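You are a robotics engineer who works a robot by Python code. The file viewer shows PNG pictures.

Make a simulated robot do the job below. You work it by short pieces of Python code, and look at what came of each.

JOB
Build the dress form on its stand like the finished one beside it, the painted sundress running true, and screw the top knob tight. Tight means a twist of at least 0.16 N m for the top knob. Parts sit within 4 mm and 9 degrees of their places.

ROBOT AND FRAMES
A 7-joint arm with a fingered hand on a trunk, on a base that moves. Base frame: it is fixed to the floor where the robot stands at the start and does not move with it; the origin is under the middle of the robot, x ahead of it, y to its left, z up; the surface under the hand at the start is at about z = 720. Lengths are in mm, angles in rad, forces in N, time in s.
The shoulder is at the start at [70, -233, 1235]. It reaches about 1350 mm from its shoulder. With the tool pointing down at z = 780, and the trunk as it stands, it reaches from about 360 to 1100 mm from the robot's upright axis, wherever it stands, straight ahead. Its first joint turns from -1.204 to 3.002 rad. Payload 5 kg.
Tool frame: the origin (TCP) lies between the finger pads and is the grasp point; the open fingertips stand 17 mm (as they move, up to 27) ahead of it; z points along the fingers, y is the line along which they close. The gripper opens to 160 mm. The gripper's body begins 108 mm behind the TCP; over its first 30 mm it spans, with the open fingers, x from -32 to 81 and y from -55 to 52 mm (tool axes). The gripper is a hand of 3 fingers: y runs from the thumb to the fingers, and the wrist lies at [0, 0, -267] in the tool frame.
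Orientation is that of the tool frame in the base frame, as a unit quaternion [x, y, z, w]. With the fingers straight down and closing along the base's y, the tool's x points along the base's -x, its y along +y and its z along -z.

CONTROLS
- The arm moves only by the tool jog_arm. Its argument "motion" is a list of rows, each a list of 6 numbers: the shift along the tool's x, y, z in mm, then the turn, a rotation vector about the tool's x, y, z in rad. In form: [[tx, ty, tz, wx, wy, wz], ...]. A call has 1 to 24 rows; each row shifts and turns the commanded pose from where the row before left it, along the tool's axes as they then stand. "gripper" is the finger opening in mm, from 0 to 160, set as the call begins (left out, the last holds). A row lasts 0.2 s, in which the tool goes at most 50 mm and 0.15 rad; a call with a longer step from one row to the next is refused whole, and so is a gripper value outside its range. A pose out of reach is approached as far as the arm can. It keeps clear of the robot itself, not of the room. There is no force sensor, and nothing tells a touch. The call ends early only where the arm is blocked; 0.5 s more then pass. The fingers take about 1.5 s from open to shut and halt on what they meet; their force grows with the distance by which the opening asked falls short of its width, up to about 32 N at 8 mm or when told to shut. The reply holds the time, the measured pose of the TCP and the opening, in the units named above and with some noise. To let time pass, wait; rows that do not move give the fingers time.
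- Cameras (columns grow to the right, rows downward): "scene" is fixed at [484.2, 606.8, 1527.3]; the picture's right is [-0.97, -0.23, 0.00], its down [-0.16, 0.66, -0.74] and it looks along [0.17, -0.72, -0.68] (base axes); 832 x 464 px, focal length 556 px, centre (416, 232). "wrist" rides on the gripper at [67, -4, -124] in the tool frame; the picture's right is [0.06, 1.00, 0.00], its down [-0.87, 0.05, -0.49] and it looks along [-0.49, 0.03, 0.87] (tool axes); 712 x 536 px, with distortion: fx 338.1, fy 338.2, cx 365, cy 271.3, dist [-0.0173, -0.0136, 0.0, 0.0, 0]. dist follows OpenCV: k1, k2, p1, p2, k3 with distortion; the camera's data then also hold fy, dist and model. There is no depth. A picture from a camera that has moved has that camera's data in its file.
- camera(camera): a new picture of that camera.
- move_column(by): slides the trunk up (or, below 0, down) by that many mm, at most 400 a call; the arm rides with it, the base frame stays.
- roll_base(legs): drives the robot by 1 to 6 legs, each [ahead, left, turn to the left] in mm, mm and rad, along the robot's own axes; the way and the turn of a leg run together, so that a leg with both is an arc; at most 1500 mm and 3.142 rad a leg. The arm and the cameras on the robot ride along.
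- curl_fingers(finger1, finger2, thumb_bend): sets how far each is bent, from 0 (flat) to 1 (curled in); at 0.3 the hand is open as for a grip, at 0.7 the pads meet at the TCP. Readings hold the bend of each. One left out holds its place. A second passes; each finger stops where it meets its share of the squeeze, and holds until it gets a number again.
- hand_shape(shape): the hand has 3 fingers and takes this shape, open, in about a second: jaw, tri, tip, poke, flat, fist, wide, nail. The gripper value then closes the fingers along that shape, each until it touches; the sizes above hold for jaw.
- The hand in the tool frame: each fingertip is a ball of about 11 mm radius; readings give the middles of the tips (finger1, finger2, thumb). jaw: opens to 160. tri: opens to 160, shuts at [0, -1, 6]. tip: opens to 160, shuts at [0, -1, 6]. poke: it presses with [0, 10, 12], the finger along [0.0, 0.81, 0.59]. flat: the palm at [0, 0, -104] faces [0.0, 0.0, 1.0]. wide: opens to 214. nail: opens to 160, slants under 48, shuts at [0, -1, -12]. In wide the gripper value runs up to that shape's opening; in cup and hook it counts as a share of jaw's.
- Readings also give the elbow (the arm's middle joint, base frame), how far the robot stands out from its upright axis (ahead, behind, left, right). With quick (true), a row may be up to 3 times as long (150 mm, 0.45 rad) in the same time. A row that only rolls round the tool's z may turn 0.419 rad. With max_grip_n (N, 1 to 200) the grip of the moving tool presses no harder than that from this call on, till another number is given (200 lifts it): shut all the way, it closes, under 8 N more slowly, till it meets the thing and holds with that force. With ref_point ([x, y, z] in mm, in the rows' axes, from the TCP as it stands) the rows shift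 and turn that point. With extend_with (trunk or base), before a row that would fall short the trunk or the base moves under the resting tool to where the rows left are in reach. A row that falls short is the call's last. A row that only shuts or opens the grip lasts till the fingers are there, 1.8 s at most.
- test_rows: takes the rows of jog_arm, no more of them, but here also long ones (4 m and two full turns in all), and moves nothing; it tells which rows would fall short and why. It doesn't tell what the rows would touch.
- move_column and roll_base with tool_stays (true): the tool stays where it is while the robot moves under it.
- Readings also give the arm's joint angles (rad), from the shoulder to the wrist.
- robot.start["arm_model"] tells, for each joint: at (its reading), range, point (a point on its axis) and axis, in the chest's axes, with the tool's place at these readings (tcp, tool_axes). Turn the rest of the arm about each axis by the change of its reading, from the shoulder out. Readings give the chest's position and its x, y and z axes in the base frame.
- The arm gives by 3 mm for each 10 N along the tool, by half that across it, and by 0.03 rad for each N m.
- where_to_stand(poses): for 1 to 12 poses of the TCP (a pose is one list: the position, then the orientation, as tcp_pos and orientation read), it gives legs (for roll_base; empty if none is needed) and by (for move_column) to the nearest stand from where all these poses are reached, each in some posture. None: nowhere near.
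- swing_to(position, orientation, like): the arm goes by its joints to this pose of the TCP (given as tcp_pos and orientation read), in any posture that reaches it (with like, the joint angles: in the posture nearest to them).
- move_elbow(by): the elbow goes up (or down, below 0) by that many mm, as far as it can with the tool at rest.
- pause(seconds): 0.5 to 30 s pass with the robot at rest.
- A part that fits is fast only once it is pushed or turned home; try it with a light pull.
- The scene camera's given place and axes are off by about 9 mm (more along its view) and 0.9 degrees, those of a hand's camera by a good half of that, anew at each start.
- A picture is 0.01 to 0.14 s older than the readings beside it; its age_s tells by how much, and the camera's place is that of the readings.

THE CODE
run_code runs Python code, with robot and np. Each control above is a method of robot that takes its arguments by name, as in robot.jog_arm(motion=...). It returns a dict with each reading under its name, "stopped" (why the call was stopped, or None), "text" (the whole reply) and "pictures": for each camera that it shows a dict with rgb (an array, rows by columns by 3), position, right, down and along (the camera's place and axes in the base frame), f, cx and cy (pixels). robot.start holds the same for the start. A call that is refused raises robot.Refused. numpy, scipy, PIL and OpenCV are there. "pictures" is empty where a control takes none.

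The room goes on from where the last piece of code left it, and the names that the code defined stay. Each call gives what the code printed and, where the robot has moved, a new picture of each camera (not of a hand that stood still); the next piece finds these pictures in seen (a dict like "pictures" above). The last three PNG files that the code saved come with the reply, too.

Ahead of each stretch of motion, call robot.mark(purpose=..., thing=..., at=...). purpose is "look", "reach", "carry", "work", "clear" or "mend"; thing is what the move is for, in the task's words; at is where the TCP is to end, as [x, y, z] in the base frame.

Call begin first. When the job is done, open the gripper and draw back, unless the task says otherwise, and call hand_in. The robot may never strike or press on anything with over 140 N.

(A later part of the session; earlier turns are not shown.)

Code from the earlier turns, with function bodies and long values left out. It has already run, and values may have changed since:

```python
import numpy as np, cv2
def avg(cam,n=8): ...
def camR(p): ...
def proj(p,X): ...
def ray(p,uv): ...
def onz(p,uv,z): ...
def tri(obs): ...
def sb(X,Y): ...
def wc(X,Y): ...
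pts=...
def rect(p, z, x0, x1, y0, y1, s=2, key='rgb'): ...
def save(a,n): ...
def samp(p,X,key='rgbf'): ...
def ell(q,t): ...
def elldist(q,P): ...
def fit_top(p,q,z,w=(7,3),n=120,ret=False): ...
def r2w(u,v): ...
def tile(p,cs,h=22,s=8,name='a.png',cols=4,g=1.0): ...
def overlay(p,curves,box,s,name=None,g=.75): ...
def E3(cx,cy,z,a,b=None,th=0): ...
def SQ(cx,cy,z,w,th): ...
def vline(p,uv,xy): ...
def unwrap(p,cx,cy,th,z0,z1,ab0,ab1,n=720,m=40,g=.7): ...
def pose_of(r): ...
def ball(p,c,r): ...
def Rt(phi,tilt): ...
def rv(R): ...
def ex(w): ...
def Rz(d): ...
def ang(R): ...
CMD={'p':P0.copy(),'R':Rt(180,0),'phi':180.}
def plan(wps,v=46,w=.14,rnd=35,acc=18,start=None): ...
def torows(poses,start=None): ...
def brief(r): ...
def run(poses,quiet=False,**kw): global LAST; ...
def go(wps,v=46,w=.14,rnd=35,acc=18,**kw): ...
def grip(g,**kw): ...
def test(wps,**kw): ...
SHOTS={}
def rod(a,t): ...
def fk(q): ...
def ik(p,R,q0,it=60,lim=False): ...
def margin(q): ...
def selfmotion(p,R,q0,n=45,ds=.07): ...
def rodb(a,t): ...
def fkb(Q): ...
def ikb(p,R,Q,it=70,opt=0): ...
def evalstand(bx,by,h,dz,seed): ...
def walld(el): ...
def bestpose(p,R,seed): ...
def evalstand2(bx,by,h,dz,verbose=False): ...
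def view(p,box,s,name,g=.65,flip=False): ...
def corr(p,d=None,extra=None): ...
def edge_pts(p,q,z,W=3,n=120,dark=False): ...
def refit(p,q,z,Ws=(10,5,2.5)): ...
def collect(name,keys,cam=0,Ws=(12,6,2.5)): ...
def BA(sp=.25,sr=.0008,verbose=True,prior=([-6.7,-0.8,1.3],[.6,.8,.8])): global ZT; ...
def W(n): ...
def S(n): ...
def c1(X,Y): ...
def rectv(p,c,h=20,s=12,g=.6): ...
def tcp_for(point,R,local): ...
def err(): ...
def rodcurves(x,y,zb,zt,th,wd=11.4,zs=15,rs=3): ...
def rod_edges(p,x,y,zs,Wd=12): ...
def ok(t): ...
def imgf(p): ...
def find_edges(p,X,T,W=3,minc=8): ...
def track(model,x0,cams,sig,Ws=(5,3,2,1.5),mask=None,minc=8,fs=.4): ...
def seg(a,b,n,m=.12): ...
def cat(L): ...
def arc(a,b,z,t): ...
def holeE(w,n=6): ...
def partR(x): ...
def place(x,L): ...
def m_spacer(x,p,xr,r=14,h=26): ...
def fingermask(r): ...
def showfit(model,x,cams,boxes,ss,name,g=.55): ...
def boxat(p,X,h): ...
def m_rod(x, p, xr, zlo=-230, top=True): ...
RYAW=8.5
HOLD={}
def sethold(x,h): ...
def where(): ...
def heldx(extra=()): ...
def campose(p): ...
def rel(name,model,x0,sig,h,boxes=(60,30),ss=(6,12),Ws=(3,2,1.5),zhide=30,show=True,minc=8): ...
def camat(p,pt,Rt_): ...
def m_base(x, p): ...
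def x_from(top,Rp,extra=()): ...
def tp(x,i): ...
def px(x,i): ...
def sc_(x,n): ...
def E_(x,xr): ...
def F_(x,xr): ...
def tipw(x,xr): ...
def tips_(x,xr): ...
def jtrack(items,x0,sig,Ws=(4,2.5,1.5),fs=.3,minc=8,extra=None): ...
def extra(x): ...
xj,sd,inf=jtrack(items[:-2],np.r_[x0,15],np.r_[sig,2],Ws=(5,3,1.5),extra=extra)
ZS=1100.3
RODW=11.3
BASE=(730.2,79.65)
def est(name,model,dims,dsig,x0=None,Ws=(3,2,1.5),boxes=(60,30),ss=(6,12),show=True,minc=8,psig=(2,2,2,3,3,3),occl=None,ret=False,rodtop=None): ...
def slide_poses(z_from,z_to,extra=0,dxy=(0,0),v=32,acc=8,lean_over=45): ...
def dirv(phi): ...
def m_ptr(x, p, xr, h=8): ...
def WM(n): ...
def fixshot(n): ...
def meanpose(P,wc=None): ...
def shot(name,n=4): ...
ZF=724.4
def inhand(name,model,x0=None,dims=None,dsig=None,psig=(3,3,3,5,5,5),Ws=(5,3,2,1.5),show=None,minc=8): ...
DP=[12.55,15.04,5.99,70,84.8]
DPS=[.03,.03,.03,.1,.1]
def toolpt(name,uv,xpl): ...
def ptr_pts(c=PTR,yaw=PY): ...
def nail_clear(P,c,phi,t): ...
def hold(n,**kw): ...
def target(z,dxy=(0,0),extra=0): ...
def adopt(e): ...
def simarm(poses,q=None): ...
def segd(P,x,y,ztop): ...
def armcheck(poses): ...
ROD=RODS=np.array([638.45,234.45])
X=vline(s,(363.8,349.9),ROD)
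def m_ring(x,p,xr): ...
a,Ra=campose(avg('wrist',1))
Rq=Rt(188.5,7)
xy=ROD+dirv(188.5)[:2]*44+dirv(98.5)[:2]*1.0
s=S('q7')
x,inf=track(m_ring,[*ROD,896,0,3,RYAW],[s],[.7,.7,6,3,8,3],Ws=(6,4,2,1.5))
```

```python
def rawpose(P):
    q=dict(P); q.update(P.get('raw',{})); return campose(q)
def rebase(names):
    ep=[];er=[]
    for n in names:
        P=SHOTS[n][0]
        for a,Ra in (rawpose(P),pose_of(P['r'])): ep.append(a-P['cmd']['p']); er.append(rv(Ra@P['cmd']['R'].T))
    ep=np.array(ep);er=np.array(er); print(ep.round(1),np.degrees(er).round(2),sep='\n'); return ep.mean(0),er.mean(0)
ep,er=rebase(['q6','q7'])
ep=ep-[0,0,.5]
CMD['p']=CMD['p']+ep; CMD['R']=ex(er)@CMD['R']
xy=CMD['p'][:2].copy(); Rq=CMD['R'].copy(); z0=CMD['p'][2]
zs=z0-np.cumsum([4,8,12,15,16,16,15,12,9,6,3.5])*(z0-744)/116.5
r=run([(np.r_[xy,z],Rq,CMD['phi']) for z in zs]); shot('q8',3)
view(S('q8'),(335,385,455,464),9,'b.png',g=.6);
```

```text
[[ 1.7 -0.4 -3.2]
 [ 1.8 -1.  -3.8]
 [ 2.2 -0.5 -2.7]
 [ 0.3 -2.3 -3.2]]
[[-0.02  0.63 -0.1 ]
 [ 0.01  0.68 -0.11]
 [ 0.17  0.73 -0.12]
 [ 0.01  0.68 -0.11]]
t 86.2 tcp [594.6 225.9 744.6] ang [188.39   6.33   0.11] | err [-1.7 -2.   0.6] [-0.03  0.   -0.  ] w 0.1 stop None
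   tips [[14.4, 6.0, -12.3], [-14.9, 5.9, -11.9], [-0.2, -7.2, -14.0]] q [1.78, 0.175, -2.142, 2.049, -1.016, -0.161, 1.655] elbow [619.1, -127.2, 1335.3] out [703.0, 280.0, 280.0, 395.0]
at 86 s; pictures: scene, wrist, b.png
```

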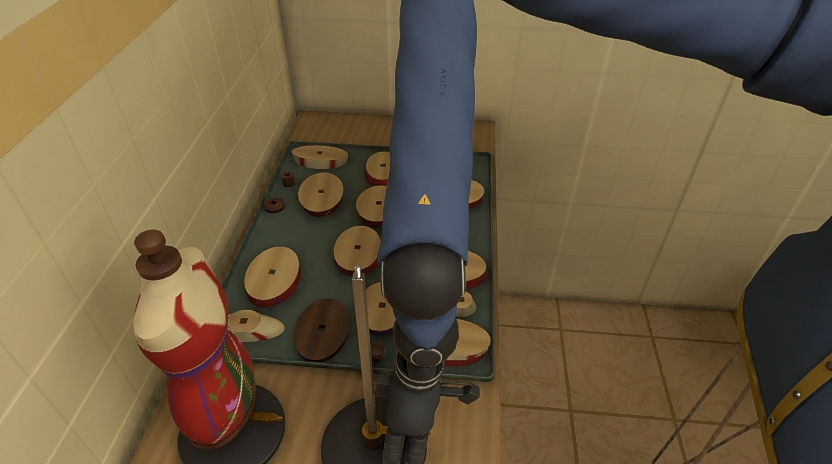

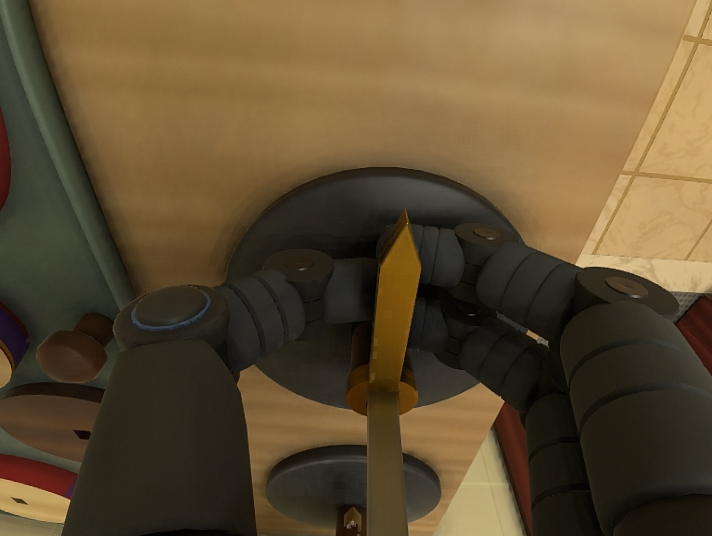

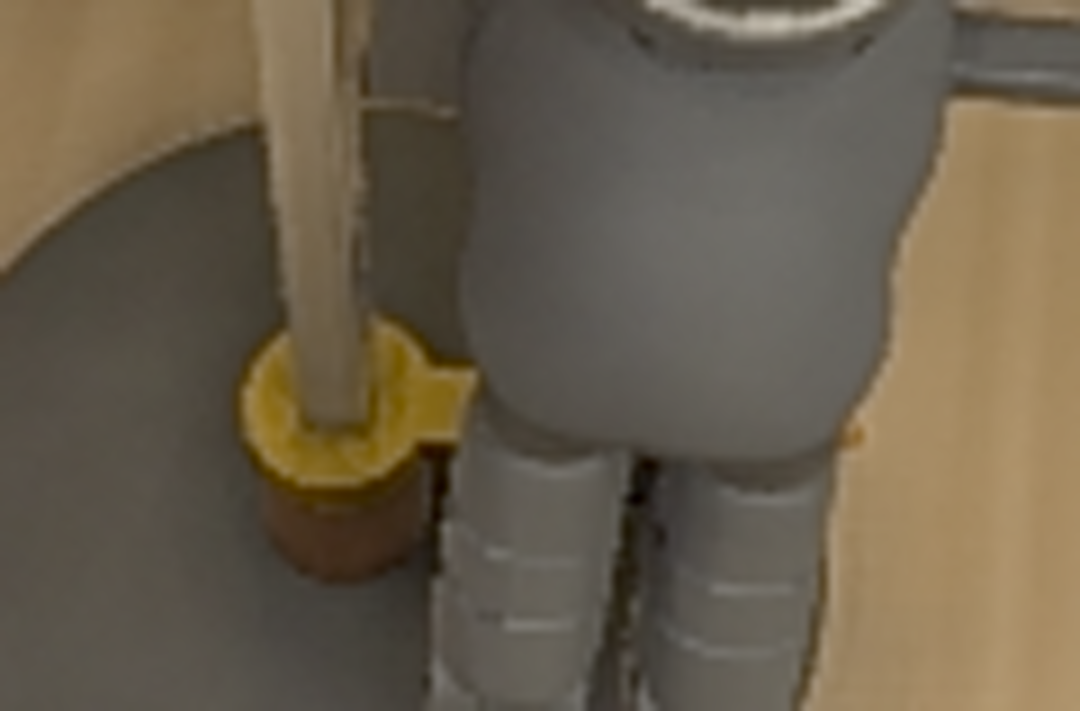

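```python
robot.mark(purpose='clear',thing='pointer',at=(CMD['p']+[0,-20,75]).tolist())
grip(42,quiet=True); shot('q9',2)
r=go([(CMD['p']+[0,0,50],CMD['R']),(CMD['p']+[5,-45,80],CMD['R'])],v=30,acc=12,rnd=20)
r=robot.hand_shape(shape='jaw'); LAST=r; shot('q10',4)
s=S('q10'); view(s,(315,385,445,464),9,'b.png',g=.6)
x,inf=track(m_ptr,[*ROD,775.5,0,0,RYAW,*DP],[s,W('q10')],[1,1,3,3,3,5,*DPS],Ws=(6,4,2,1.5),mask=fingermask(LAST)); print(x,inf)
```

```text
t 88.9 tcp [600.6 182.  823.8] ang [188.39   6.33   0.11] | err [-0.7 -0.9 -0.2] [-0.03  0.   -0.  ] w 41.4 stop None
   tips [[15.8, 32.5, -11.5], [-14.8, 31.6, -11.9], [0.3, -33.2, -12.9]] q [1.909, 0.281, -2.107, 2.147, -1.042, -0.066, 1.646] elbow [594.4, -189.1, 1403.1] out [679.0, 280.0, 280.0, 453.0]
[638.281 234.711 776.058   2.489  -4.662   8.435  12.558  15.042   5.678  69.944  84.74 ] {'n': 132, 'med': 0.22, 'sd': array([0.15, 0.1 , 0.21, 0.73, 0.4 , 0.13, 0.03, 0.03, 0.06, 0.15, 0.17])}
at 90 s; pictures: scene, wrist, b.png
```

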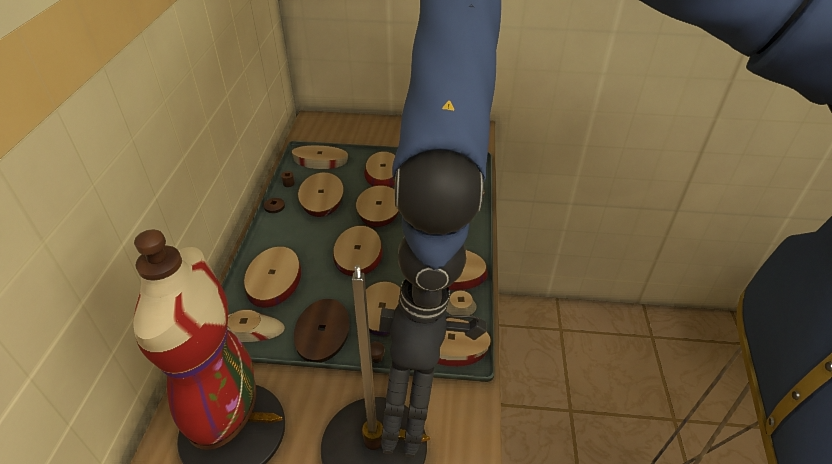

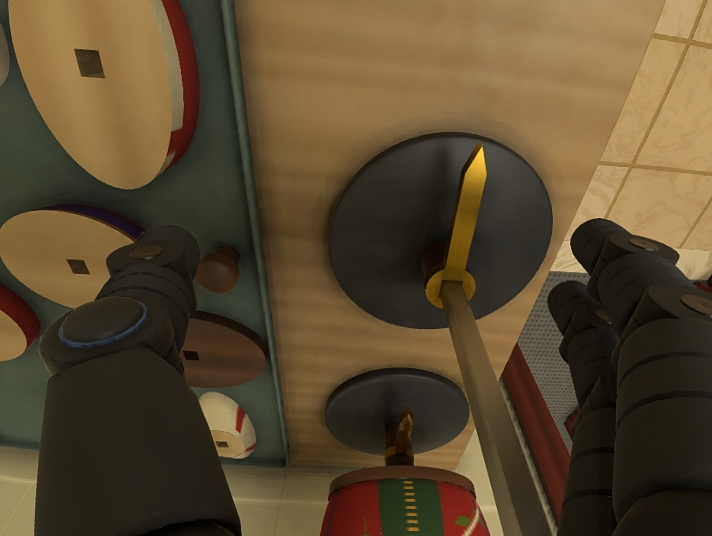

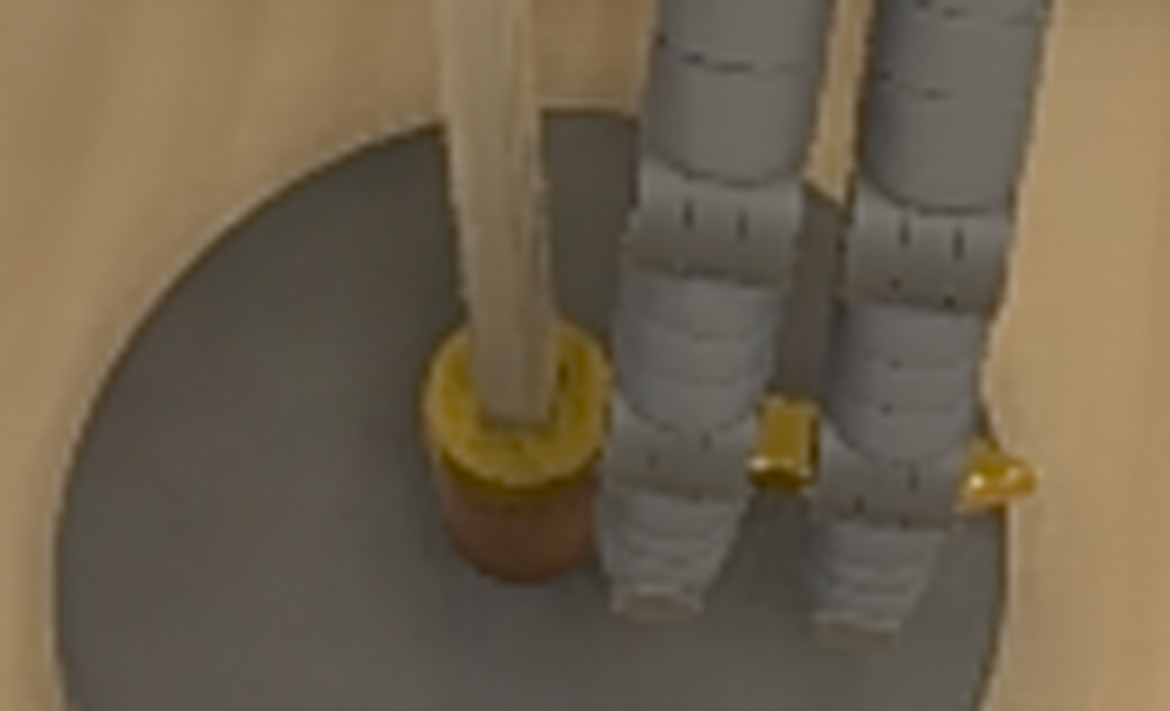

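```python
STACK=777.
sp1=tri([(S('start'),sb(*pts['sp1'][0])),(W('start'),wc(*pts['sp1'][1]))])[0]; print(sp1)
sp1[2]=ZF+26.2
Rg=Rt(192,25); gp=tcp_for([sp1[0],sp1[1],ZF+18.8],Rg,[0,2,5.5])
robot.mark(purpose='reach',thing='second spacer',at=gp.tolist())
wps=[(CMD['p']+dirv(278.5)*150+[0,0,10],CMD['R']),(gp+[-30,25,85],Rt(191,22)),(gp+[0,0,48],Rg)]
t=test(wps,rnd=[60,40])
if ok(t):
    r=go(wps,rnd=[60,40],gripper=44); shot('s1')
    w=W('s1'); x,inf=track(m_spacer,[*sp1,0,0,12,12.54,13.95],[w,S('start')],[3,3,1,.01,.01,5,.05,.05],mask=lambda p,X: fingermask(LAST)(p,X) if 'dist' in p else np.ones(len(X),bool)); print(x,inf)
    showfit(m_spacer,x,[w],[boxat(w,x[:3],60)],[6],'a.png')
```

```text
[1018.323 -339.777  750.621]
17 every row is in reach
fingertips at the last pose, as now bent (base frame): [[986.0, -258.0, 786.0], [1013.0, -254.0, 799.0], [1036.0, -433.0, 795.0]]
t 93.7 tcp [1014.3 -344.5  796.8] ang [192.21  24.74  -0.09] | err [-2.2 -2.3  0.6] [-0.14  0.24  0.21] w 43.8 stop None
   tips [[15.4, 31.7, 6.2], [-14.3, 32.2, 6.0], [-0.2, -34.0, 4.9]] q [1.705, 0.841, -2.096, 1.248, -0.764, 0.099, 0.279] elbow [466.2, -460.4, 1274.3] out [1041.0, 280.0, 280.0, 731.0]
[1019.211 -339.2    751.667   -0.      -0.001   16.068   12.519   13.768] {'n': 206, 'med': 0.13, 'sd': array([0.13, 0.06, 0.15, 0.01, 0.01, 1.14, 0.06, 0.04])}
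at 94 s; pictures: scene, wrist, a.png
```

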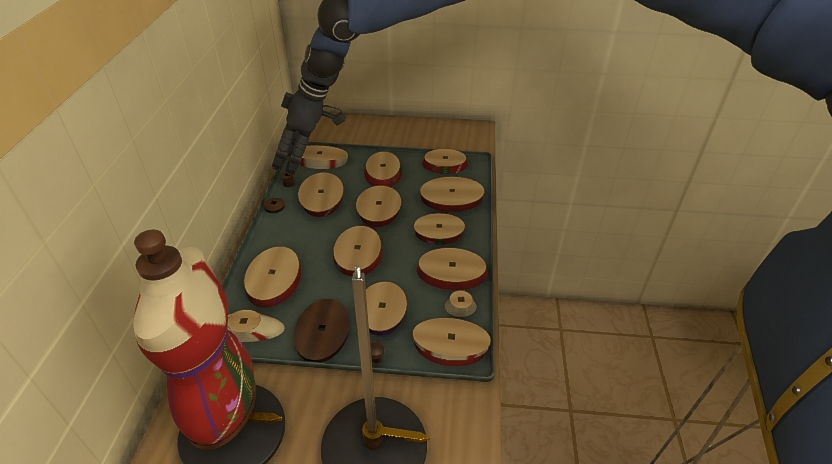

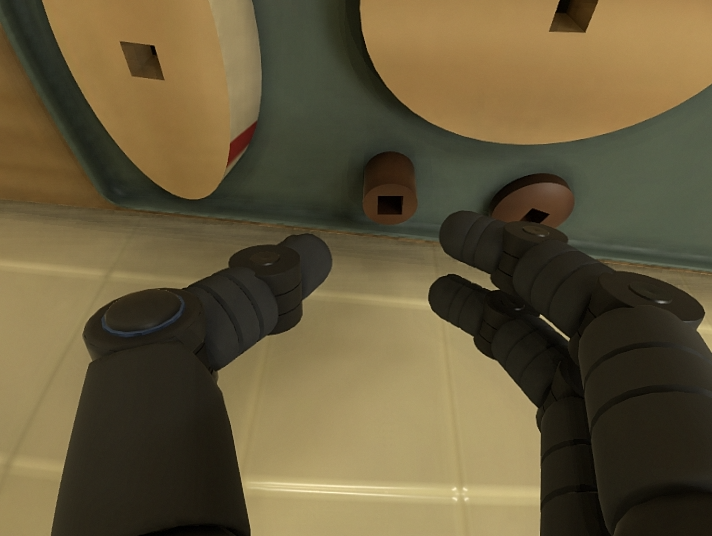

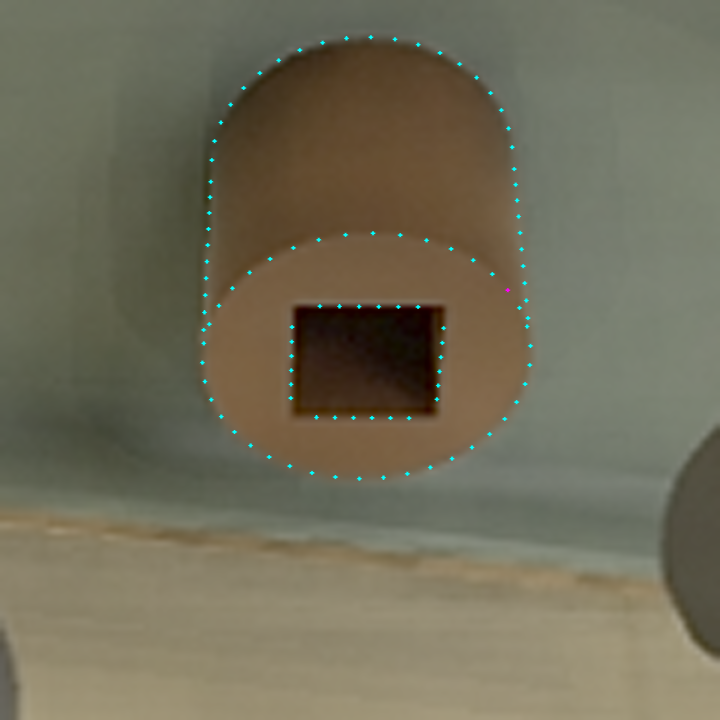

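```python
ep,er=rebase(['q8','q9','q10','s1']); ep=(ep*8+np.array([0,0,.5])*4)/12-[0.1,-.1,.45]; print(ep)
CMD['p']=CMD['p']+ep
P=SHOTS['s1'][0]; P['cmd']['p']=CMD['p'].copy(); P.update(P.pop('raw')); P.pop('mp'); fixshot('s1')
w=W('s1'); x,inf=track(m_spacer,[*sp1,0,0,15,12.54,13.95],[w],[3,3,.7,.01,.01,5,.02,.02],mask=fingermask(LAST)); print(x,inf)
Rg=Rt(180+x[5],25); gp=tcp_for([x[0],x[1],ZF+18.4],Rg,[0,2.3,5.5])
r=go([(gp,Rg)],v=18,acc=7); shot('s2a',2)
r=grip(0,max_grip_n=8,quiet=True); r=hold(2); shot('s2',3)
HOLD.clear(); HOLD.update(h=26,ab=(15,15),yaw=RYAW)
DSP=[12.54,13.95]; DSPS=[.03,.03]
x=inhand('s2',m_spacer,x,dsig=DSPS,Ws=(8,5,3,2),show=60); print(x)
```

```text
[[-0.7 -0.2  0.7]
 [-1.7 -2.   0.6]
 [-0.8 -0.2  1. ]
 [-1.8 -2.   0.8]
 [-0.7 -0.3  0.3]
 [-0.8 -1.1 -0.4]
 [-2.4 -2.2  0.6]
 [-2.2 -2.3  0.6]]
[[ 0.1   0.01 -0.05]
 [-0.03  0.   -0.  ]
 [ 0.1   0.01 -0.05]
 [-0.03  0.   -0.  ]
 [ 0.15 -0.    0.  ]
 [-0.15 -0.01 -0.01]
 [ 0.12  0.21  0.19]
 [-0.14  0.24  0.21]]
[-1.02  -0.756  0.072]
[1019.957 -339.092  750.361   -0.      -0.      16.016   12.542   13.948] {'n': 103, 'med': 0.12, 'sd': array([0.22, 0.09, 0.27, 0.01, 0.01, 1.15, 0.02, 0.02])}
t 95.0 tcp [1017.6 -344.2  751.1] ang [196.1   24.83  -0.13] | err [-0.8 -2.3  3.3] [-0.17  0.13  0.08] w 43.8 stop None
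   tips [[15.4, 31.7, 6.2], [-14.3, 32.2, 6.0], [-0.2, -34.0, 4.9]] q [1.635, 0.819, -2.096, 1.189, -0.702, 0.133, 0.199] elbow [476.2, -451.9, 1249.8] out [1048.0, 280.0, 280.0, 722.0]
t 97.2 tcp [1017.9 -344.1  751. ] ang [196.07  24.92  -0.26] | err [-0.5 -2.2  3.2] [-0.27  0.    0.05] w 19.8 stop None
   tips [[15.5, 21.6, 6.0], [-14.8, 21.3, 5.9], [-0.1, -20.5, 5.3]] q [1.635, 0.819, -2.096, 1.189, -0.702, 0.131, 0.199] elbow [476.2, -451.9, 1249.8] out [1044.0, 280.0, 280.0, 722.0]
   in hand [ 9.21  2.58 23.56] world tilt/yaw [-0.4 -1.2 14.2]  n 80 med 0.13
[1018.654 -339.933  750.469   -0.441   -1.177   14.246   12.547   13.952]
at 97 s; pictures: scene, wrist, a.png
```

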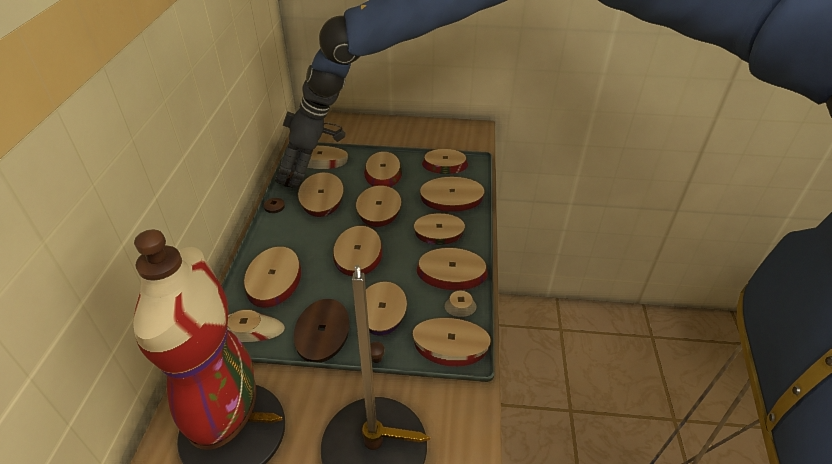

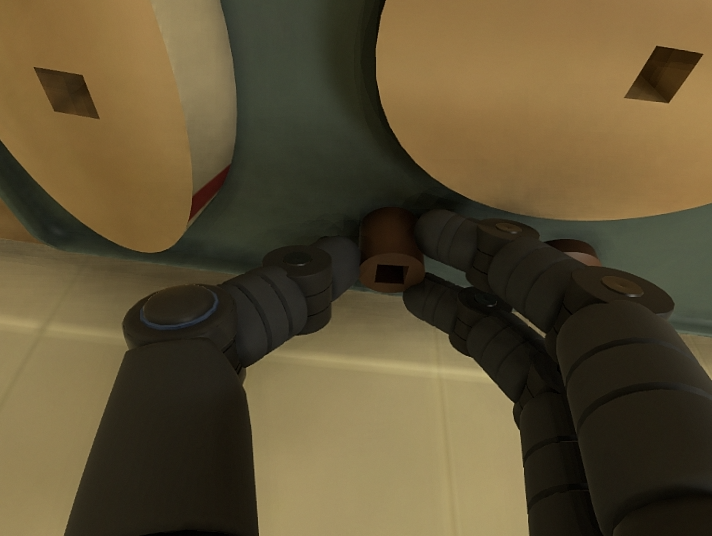

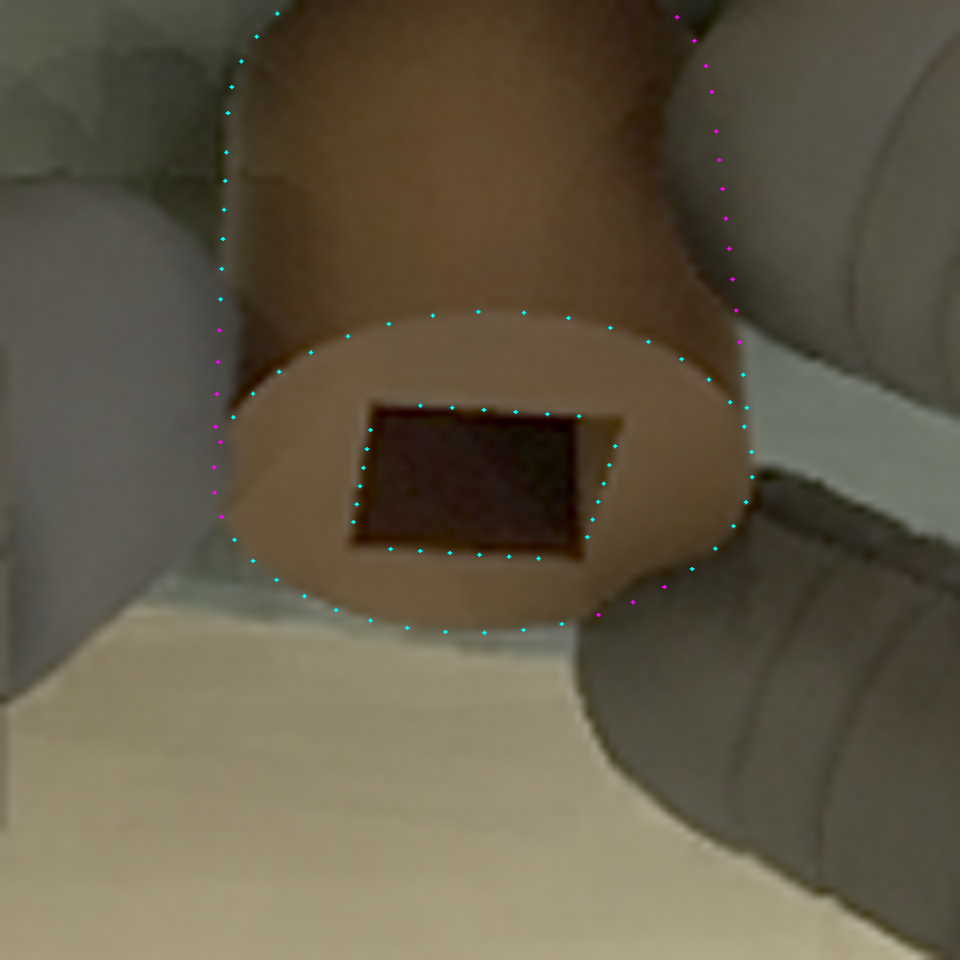

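```python
def carry(name,zh=1124,lift=90,via=None,rnd=(60,70),yaw=None,phi=None,**kw):
    if yaw is not None: HOLD['yaw']=yaw
    hv,Rh=target(zh); ph=CMD['phi']+((ang(Rh)[0]-CMD['phi']+180)%360-180) if phi is None else phi+((ang(Rh)[0]-phi+180)%360-180)
    d=CMD['p'][:2]-hv[:2]; d/=np.linalg.norm(d); f=.82
    ph2=CMD['phi']+(ph-CMD['phi'])*f; R2=Rz(ph2-ph)@Rh
    wps=[(CMD['p']+[0,0,lift],CMD['R'],CMD['phi'])]+(via or [])+[(hv+np.r_[d*125,14],R2,ph2),(hv,Rh,ph)]
    rn=list(rnd[:1])+[80]*len(via or [])+list(rnd[1:])
    ps=plan(wps,rnd=rn,acc=12,**kw); armcheck(ps); t=test(wps,rnd=rn,acc=12,**kw)
    if not ok(t): return None
    robot.mark(purpose='carry',thing=name,at=target(STACK)[0].tolist())
    return run(ps)
r=carry('second spacer',yaw=RYAW+90)
if r:
    shot('t1',4); inhand('t1',m_spacer,dims=DSP,dsig=DSPS,Ws=(8,5,3,2)); e=est('t1',m_spacer,DSP,DSPS,Ws=(5,3,2,1.5)); rebase(['t1'])
```

```text
wrist/forearm axis to rod [299. 381.] to finished form 305 joint margin 0.44 last q [ 2.14  0.53 -1.8   1.99 -0.96  0.57 -0.08]
22 every row is in reach
fingertips at the last pose, as now bent (base frame): [[623.0, 220.0, 1138.0], [619.0, 248.0, 1150.0], [663.0, 241.0, 1144.0]]
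t 102.1 tcp [ 643.9  234.6 1150.7] ang [280.43  23.91   0.7 ] | err [2.4 0.8 1.5] [-0.07  0.09  0.05] w 18.7 stop None
   tips [[15.7, 21.2, 6.0], [-15.1, 20.2, 7.1], [-0.1, -20.5, 5.3]] q [2.143, 0.522, -1.794, 1.977, -0.974, 0.574, -0.082] elbow [500.4, -309.5, 1501.6] out [724.0, 280.0, 280.0, 570.0]
   in hand [ 8.04  2.47 24.34] world tilt/yaw [ 2.6  0.8 99.3] moved [-1.16 -0.11  0.78] [-0.5 -2.7 -0.6] n 82 med 0.08
   seen: under-rod [1.41 2.7 ] z 1123.9 tilt [2.52 1.  ] yaw 99.1 dims [12.55 13.96] sd [0.12 0.29 0.29 0.17 0.18 0.89] [(83, 0.08), (77, 0.12), (79, 0.11), (29, 0.05)]
   true-cmd [1.73 1.23 0.29] in hand moved [-0.09  0.02  0.19] [0.1 0.  0.2]
[[1.9 1.4 0.7]
 [2.4 0.8 1.5]]
[[-0.07  0.24  0.14]
 [-0.07  0.09  0.05]]
at 102 s; pictures: scene, wrist, a.png
```

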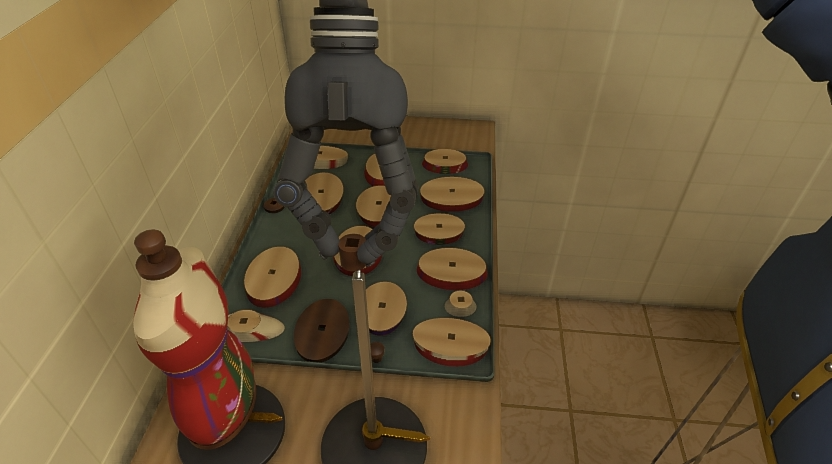

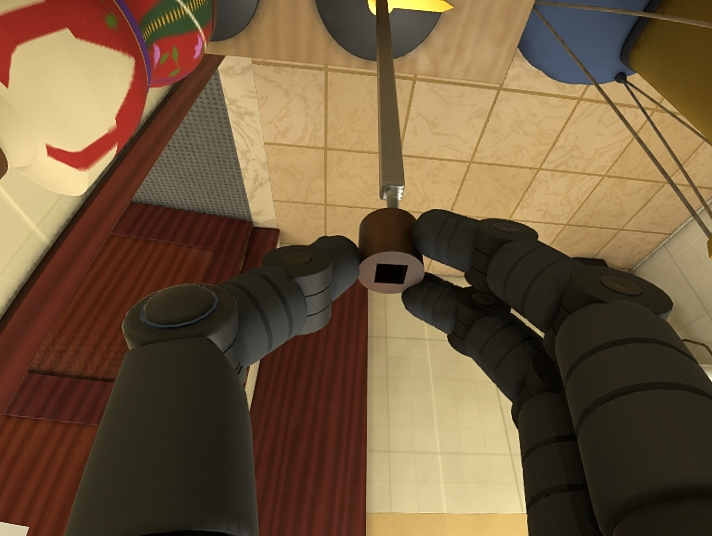

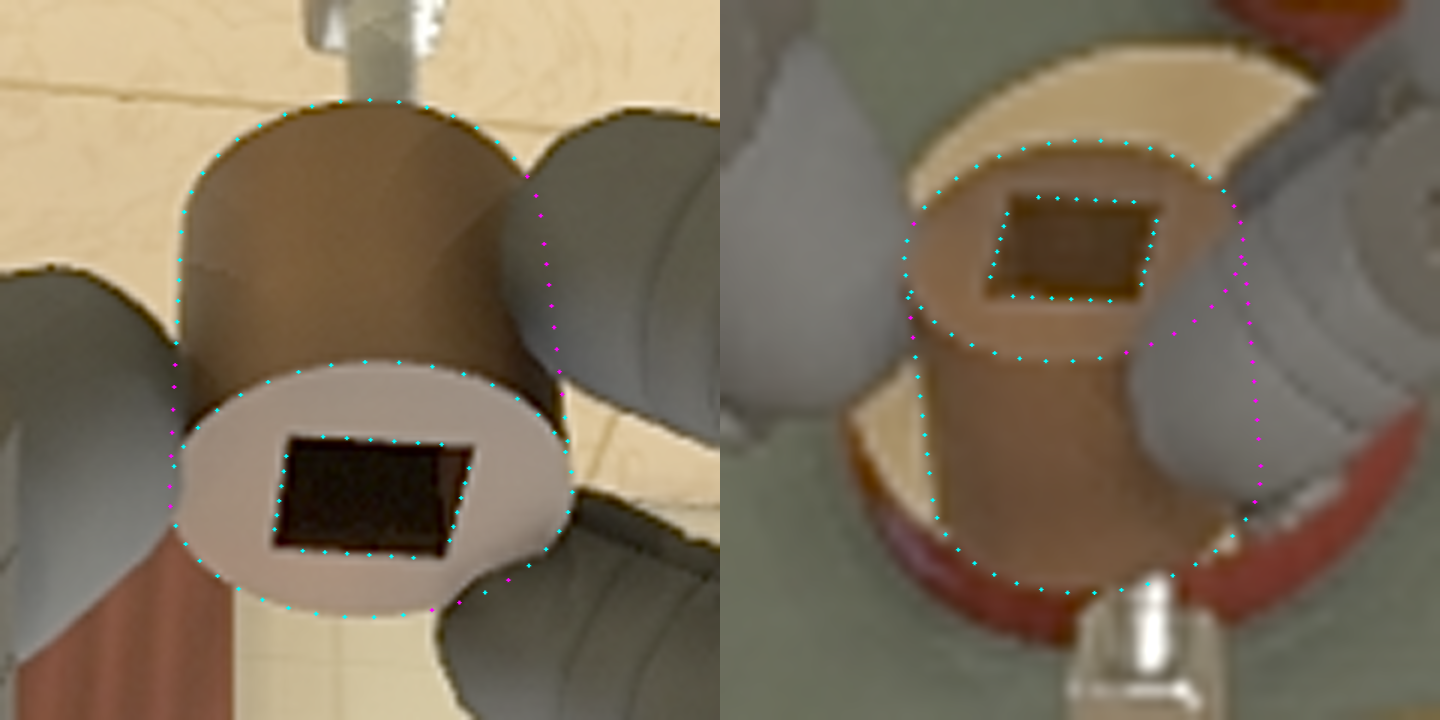

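```python
def shift2(a,b,box):
    x0,y0,x1,y1=box; A=cv2.cvtColor(a['rgbf'].astype(np.float32),cv2.COLOR_RGB2GRAY);Bm=cv2.cvtColor(b['rgbf'].astype(np.float32),cv2.COLOR_RGB2GRAY)
    M=np.array([[1,0,x0],[0,1,y0]],np.float32); cc,M=cv2.findTransformECC(A[y0:y1,x0:x1],Bm,M,cv2.MOTION_TRANSLATION,(3,100,1e-5),None,1); return M[:,2]-[x0,y0],cc
w=camat(SHOTS['t1'][0],e['p'],e['R'])
a=overlay(w,[SQ(*ROD,ZS,9.3,RYAW),SQ(*ROD,ZS-1,RODW,RYAW)],(372,170,417,215),12,None,.9)
wh=camat(SHOTS['h1'][0],*tp(xj,0)); b=overlay(wh,[SQ(*xj[8:10],ZS,9.3,RYAW),SQ(*xj[8:10],ZS-1,RODW,RYAW)],(364,156,409,201),12,None,.9)
c_=overlay(S('s1'),[SQ(*ROD,ZS,9.3,RYAW),SQ(*ROD,ZS-1,RODW,RYAW),E3(*ROD,ZS+14.8,2.3)],(345,258,375,288),18,None,.9)
d_=overlay(S('start'),[SQ(*xj[8:10],ZS,9.3,RYAW),SQ(*xj[8:10],ZS-1,RODW,RYAW),E3(*xj[8:10],ZS+14.8,2.3)],(347,258,377,288),18,None,.9)
save(np.vstack([np.hstack([a,b]),np.hstack([c_,d_])]),'b.png')
c=S('s1'); x,sd,inf=jtrack([lambda x,xr:(c,*m_base(np.r_[x,BASE],c))],ROD,[5,5],Ws=(5,3,2)); print('  foot',x,inf)
xr,inf=track(lambda x,p,xr:m_rod(x,p,xr,-100),[*ROD,1097,0,0,RYAW,RODW],[c],[3,.01,.01,.01,1,1,.3],Ws=(5,3,2,1.5)); print(xr,inf['med'])
```

```text
foot [638.505 234.698] [(41, 0.05)]
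[ 638.251  234.45  1097.       0.      -0.116    8.562   11.253] 0.08
at 102 s; pictures: b.png
```

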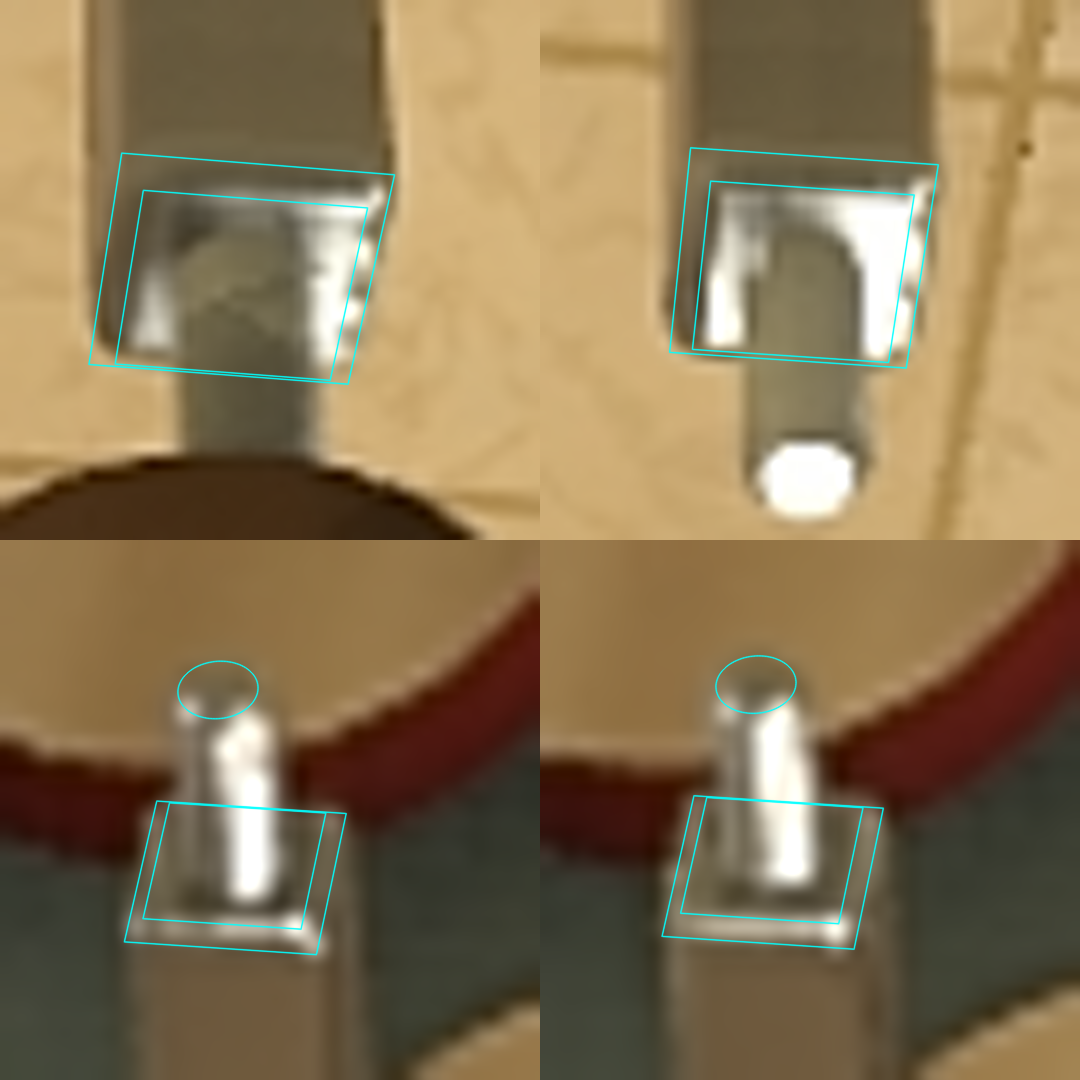

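```python
ROD=RODS=np.array([638.3,234.5]); RYAW=9.2; HOLD['yaw']=RYAW+90
def align(e,z,k=1.,steps=None,dxy=(0,0),first=4):
    """centre and level the held part, then bring its underside down to z"""
    adopt(e); eR=rv(e['R']@CMD['R'].T); ep=(e['p']-CMD['p'])*k
    z0=e['b'][2]; out=[]
    zs=steps if steps is not None else [z0-first,z0-(z0-z)*.55,z0-(z0-z)*.85,z]
    for zz in zs:
        p,R=target(zz,dxy); out.append((p-ep,ex(-eR*k)@R,CMD['phi']+((ang(R)[0]-CMD['phi']+180)%360-180)))
    return out
r=run(align(e,1104,dxy=(0,-.3),first=2)); shot('t2',4); e=est('t2',m_spacer,DSP,DSPS)
```

```text
t 103.3 tcp [ 640.7  233.3 1130. ] ang [280.34  21.04   0.14] | err [1.3 1.3 0.6] [-0.27  0.02 -0.16] w 19.9 stop None
   tips [[15.7, 21.2, 6.0], [-15.3, 19.8, 5.2], [-0.1, -20.5, 5.3]] q [2.142, 0.501, -1.81, 1.997, -0.997, 0.536, -0.079] elbow [501.8, -299.9, 1503.0] out [720.0, 280.0, 280.0, 560.0]
   seen: under-rod [-1.64  0.01] z 1104.2 tilt [1.4  0.14] yaw 99.5 dims [12.54 13.95] sd [0.12 0.27 0.29 0.18 0.18 0.87] [(83, 0.1), (77, 0.14), (76, 0.13), (36, 0.07)]
   true-cmd [0.3  1.27 0.04] in hand moved [-0.49  0.17 -0.27] [-0.  -1.6 -0.4]
at 103 s; pictures: scene, wrist, a.png
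```

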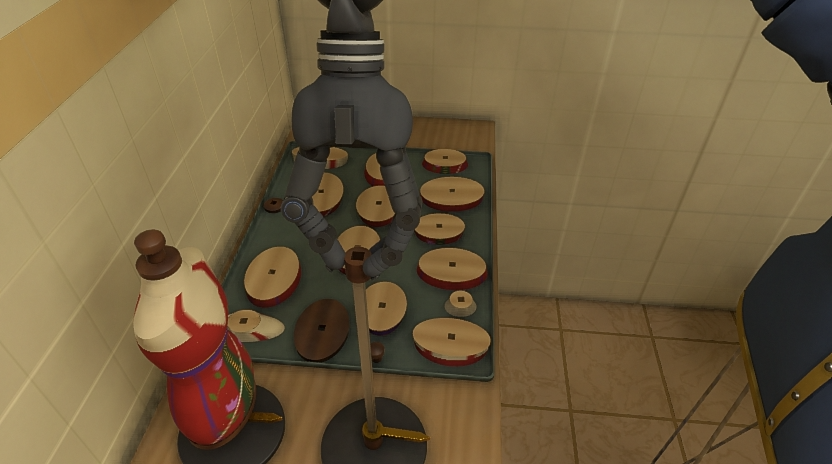

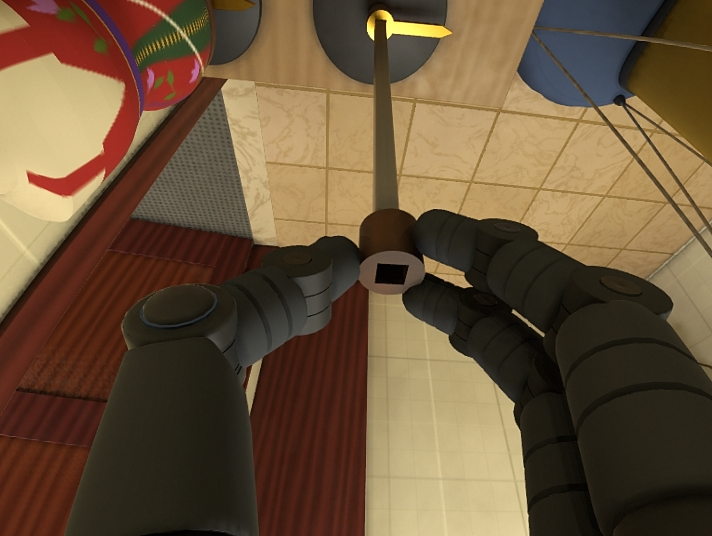

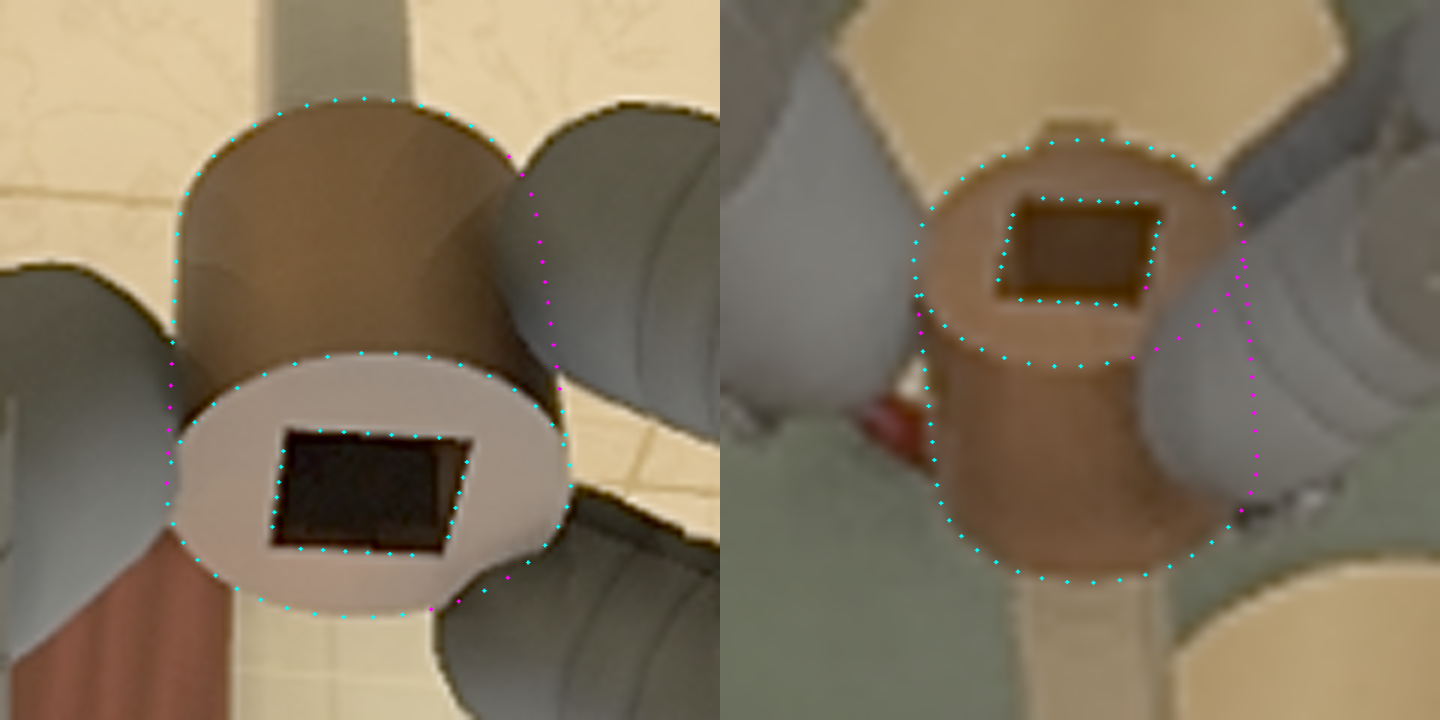

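```python
def thread(e,zend=1074,**kw):
    z0=e['b'][2]; st=[z0-.7,z0-1.8,1100.0,1097,1092,1084]; st=[z for z in st if z>zend+3]+[zend]
    return run(align(e,0,steps=st,**kw))
r=thread(e); shot('t3',4); e=est('t3',m_spacer,DSP,DSPS)
```

```text
t 105.2 tcp [ 641.2  233.2 1099.4] ang [280.4   19.64   0.18] | err [0.2 0.6 0.1] [-0.25 -0.06  0.19] w 20.0 stop None
   tips [[15.7, 21.2, 6.0], [-15.3, 19.8, 5.2], [-0.1, -20.5, 5.3]] q [2.122, 0.483, -1.836, 2.004, -0.99, 0.496, -0.08] elbow [512.4, -292.8, 1492.6] out [722.0, 280.0, 280.0, 552.0]
   seen: under-rod [ 0.09 -0.15] z 1074.0 tilt [ 0.38 -0.04] yaw 99.3 dims [12.54 13.94] sd [0.12 0.25 0.29 0.19 0.19 1.39] [(82, 0.16), (75, 0.23), (74, 0.16), (41, 0.08)]
   true-cmd [0.38 1.07 0.06] in hand moved [-0.08  0.03 -0.  ] [ 0.  -0.4  0.2]
at 106 s; pictures: scene, wrist, a.png
```

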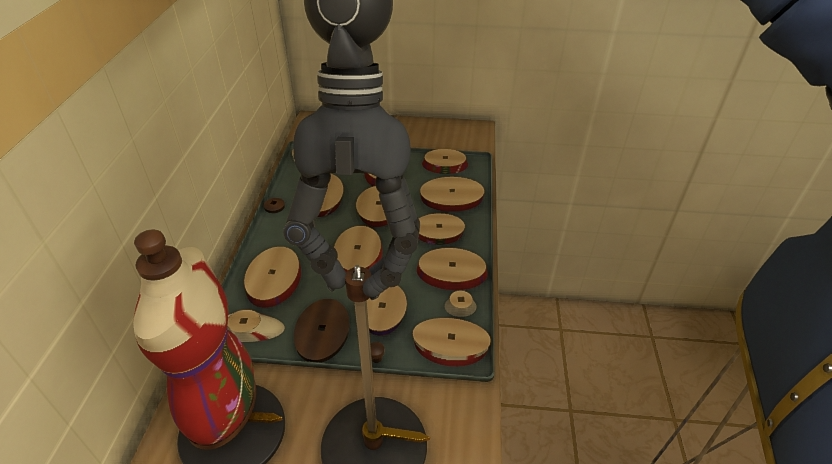

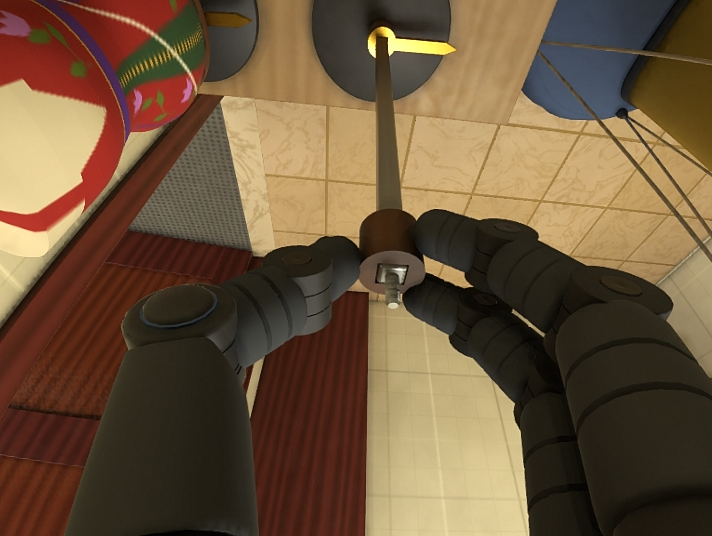

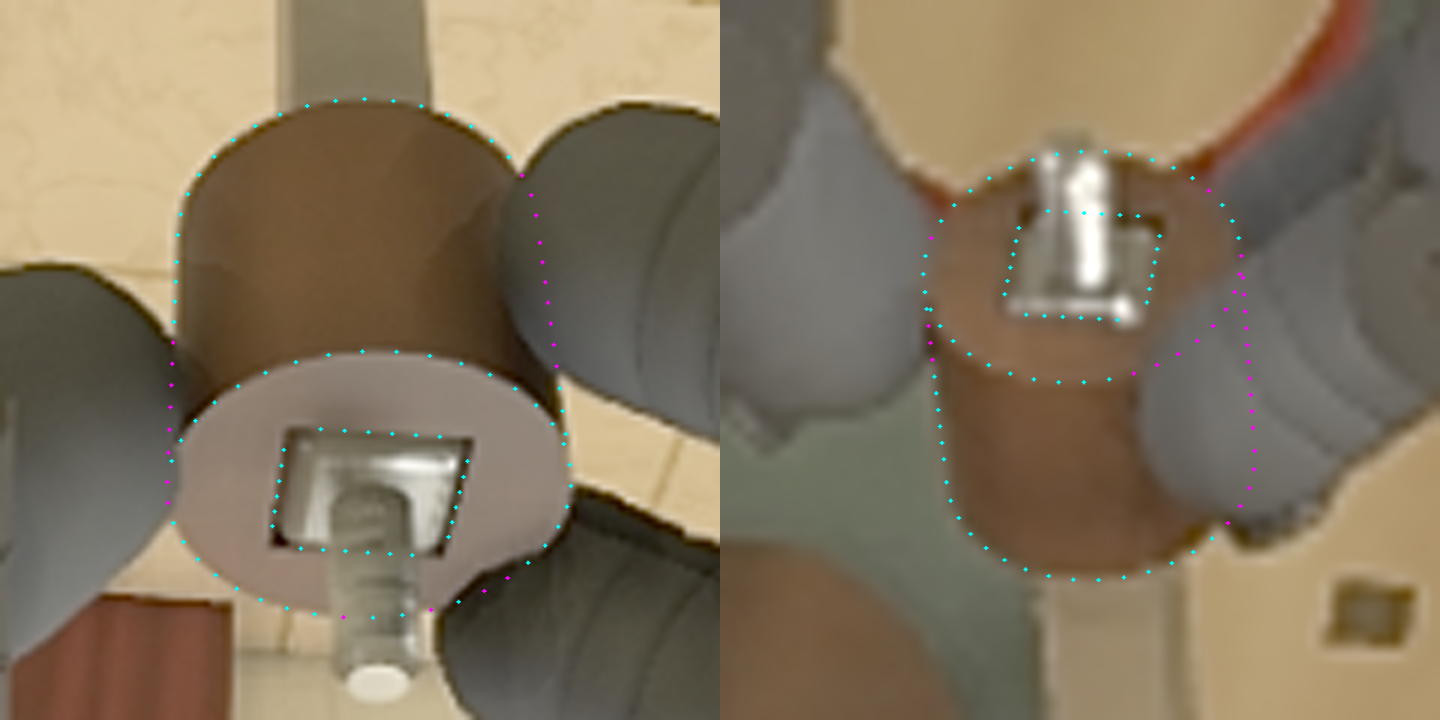

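```python
adopt(e)
r=run(slide_poses(e['b'][2],778.3,extra=.6,v=34,acc=8)); shot('t4',3); e=est('t4',m_spacer,DSP,DSPS)
```

```text
t 112.7 tcp [641.1 233.6 803.5] ang [280.34  20.06   0.23] | err [ 0.1  1.1 -0. ] [-0.44 -0.04  0.12] w 19.9 stop None
   tips [[14.5, 21.1, 5.0], [-15.3, 19.8, 5.2], [-0.2, -20.3, 4.7]] q [1.766, 0.436, -2.039, 1.983, -0.808, 0.096, -0.225] elbow [587.3, -268.2, 1316.4] out [721.0, 280.0, 280.0, 534.0]
   seen: under-rod [-0.23 -0.28] z 778.1 tilt [ 0.33 -0.06] yaw 98.9 dims [12.54 13.96] sd [0.13 0.14 0.18 0.23 0.24 1.42] [(62, 0.15), (56, 0.3), (28, 0.09)]
   true-cmd [ 0.36  0.59 -0.45] in hand moved [-0.36  0.2  -0.15] [0.2 0.6 0.2]
at 113 s; pictures: scene, wrist, a.png
```

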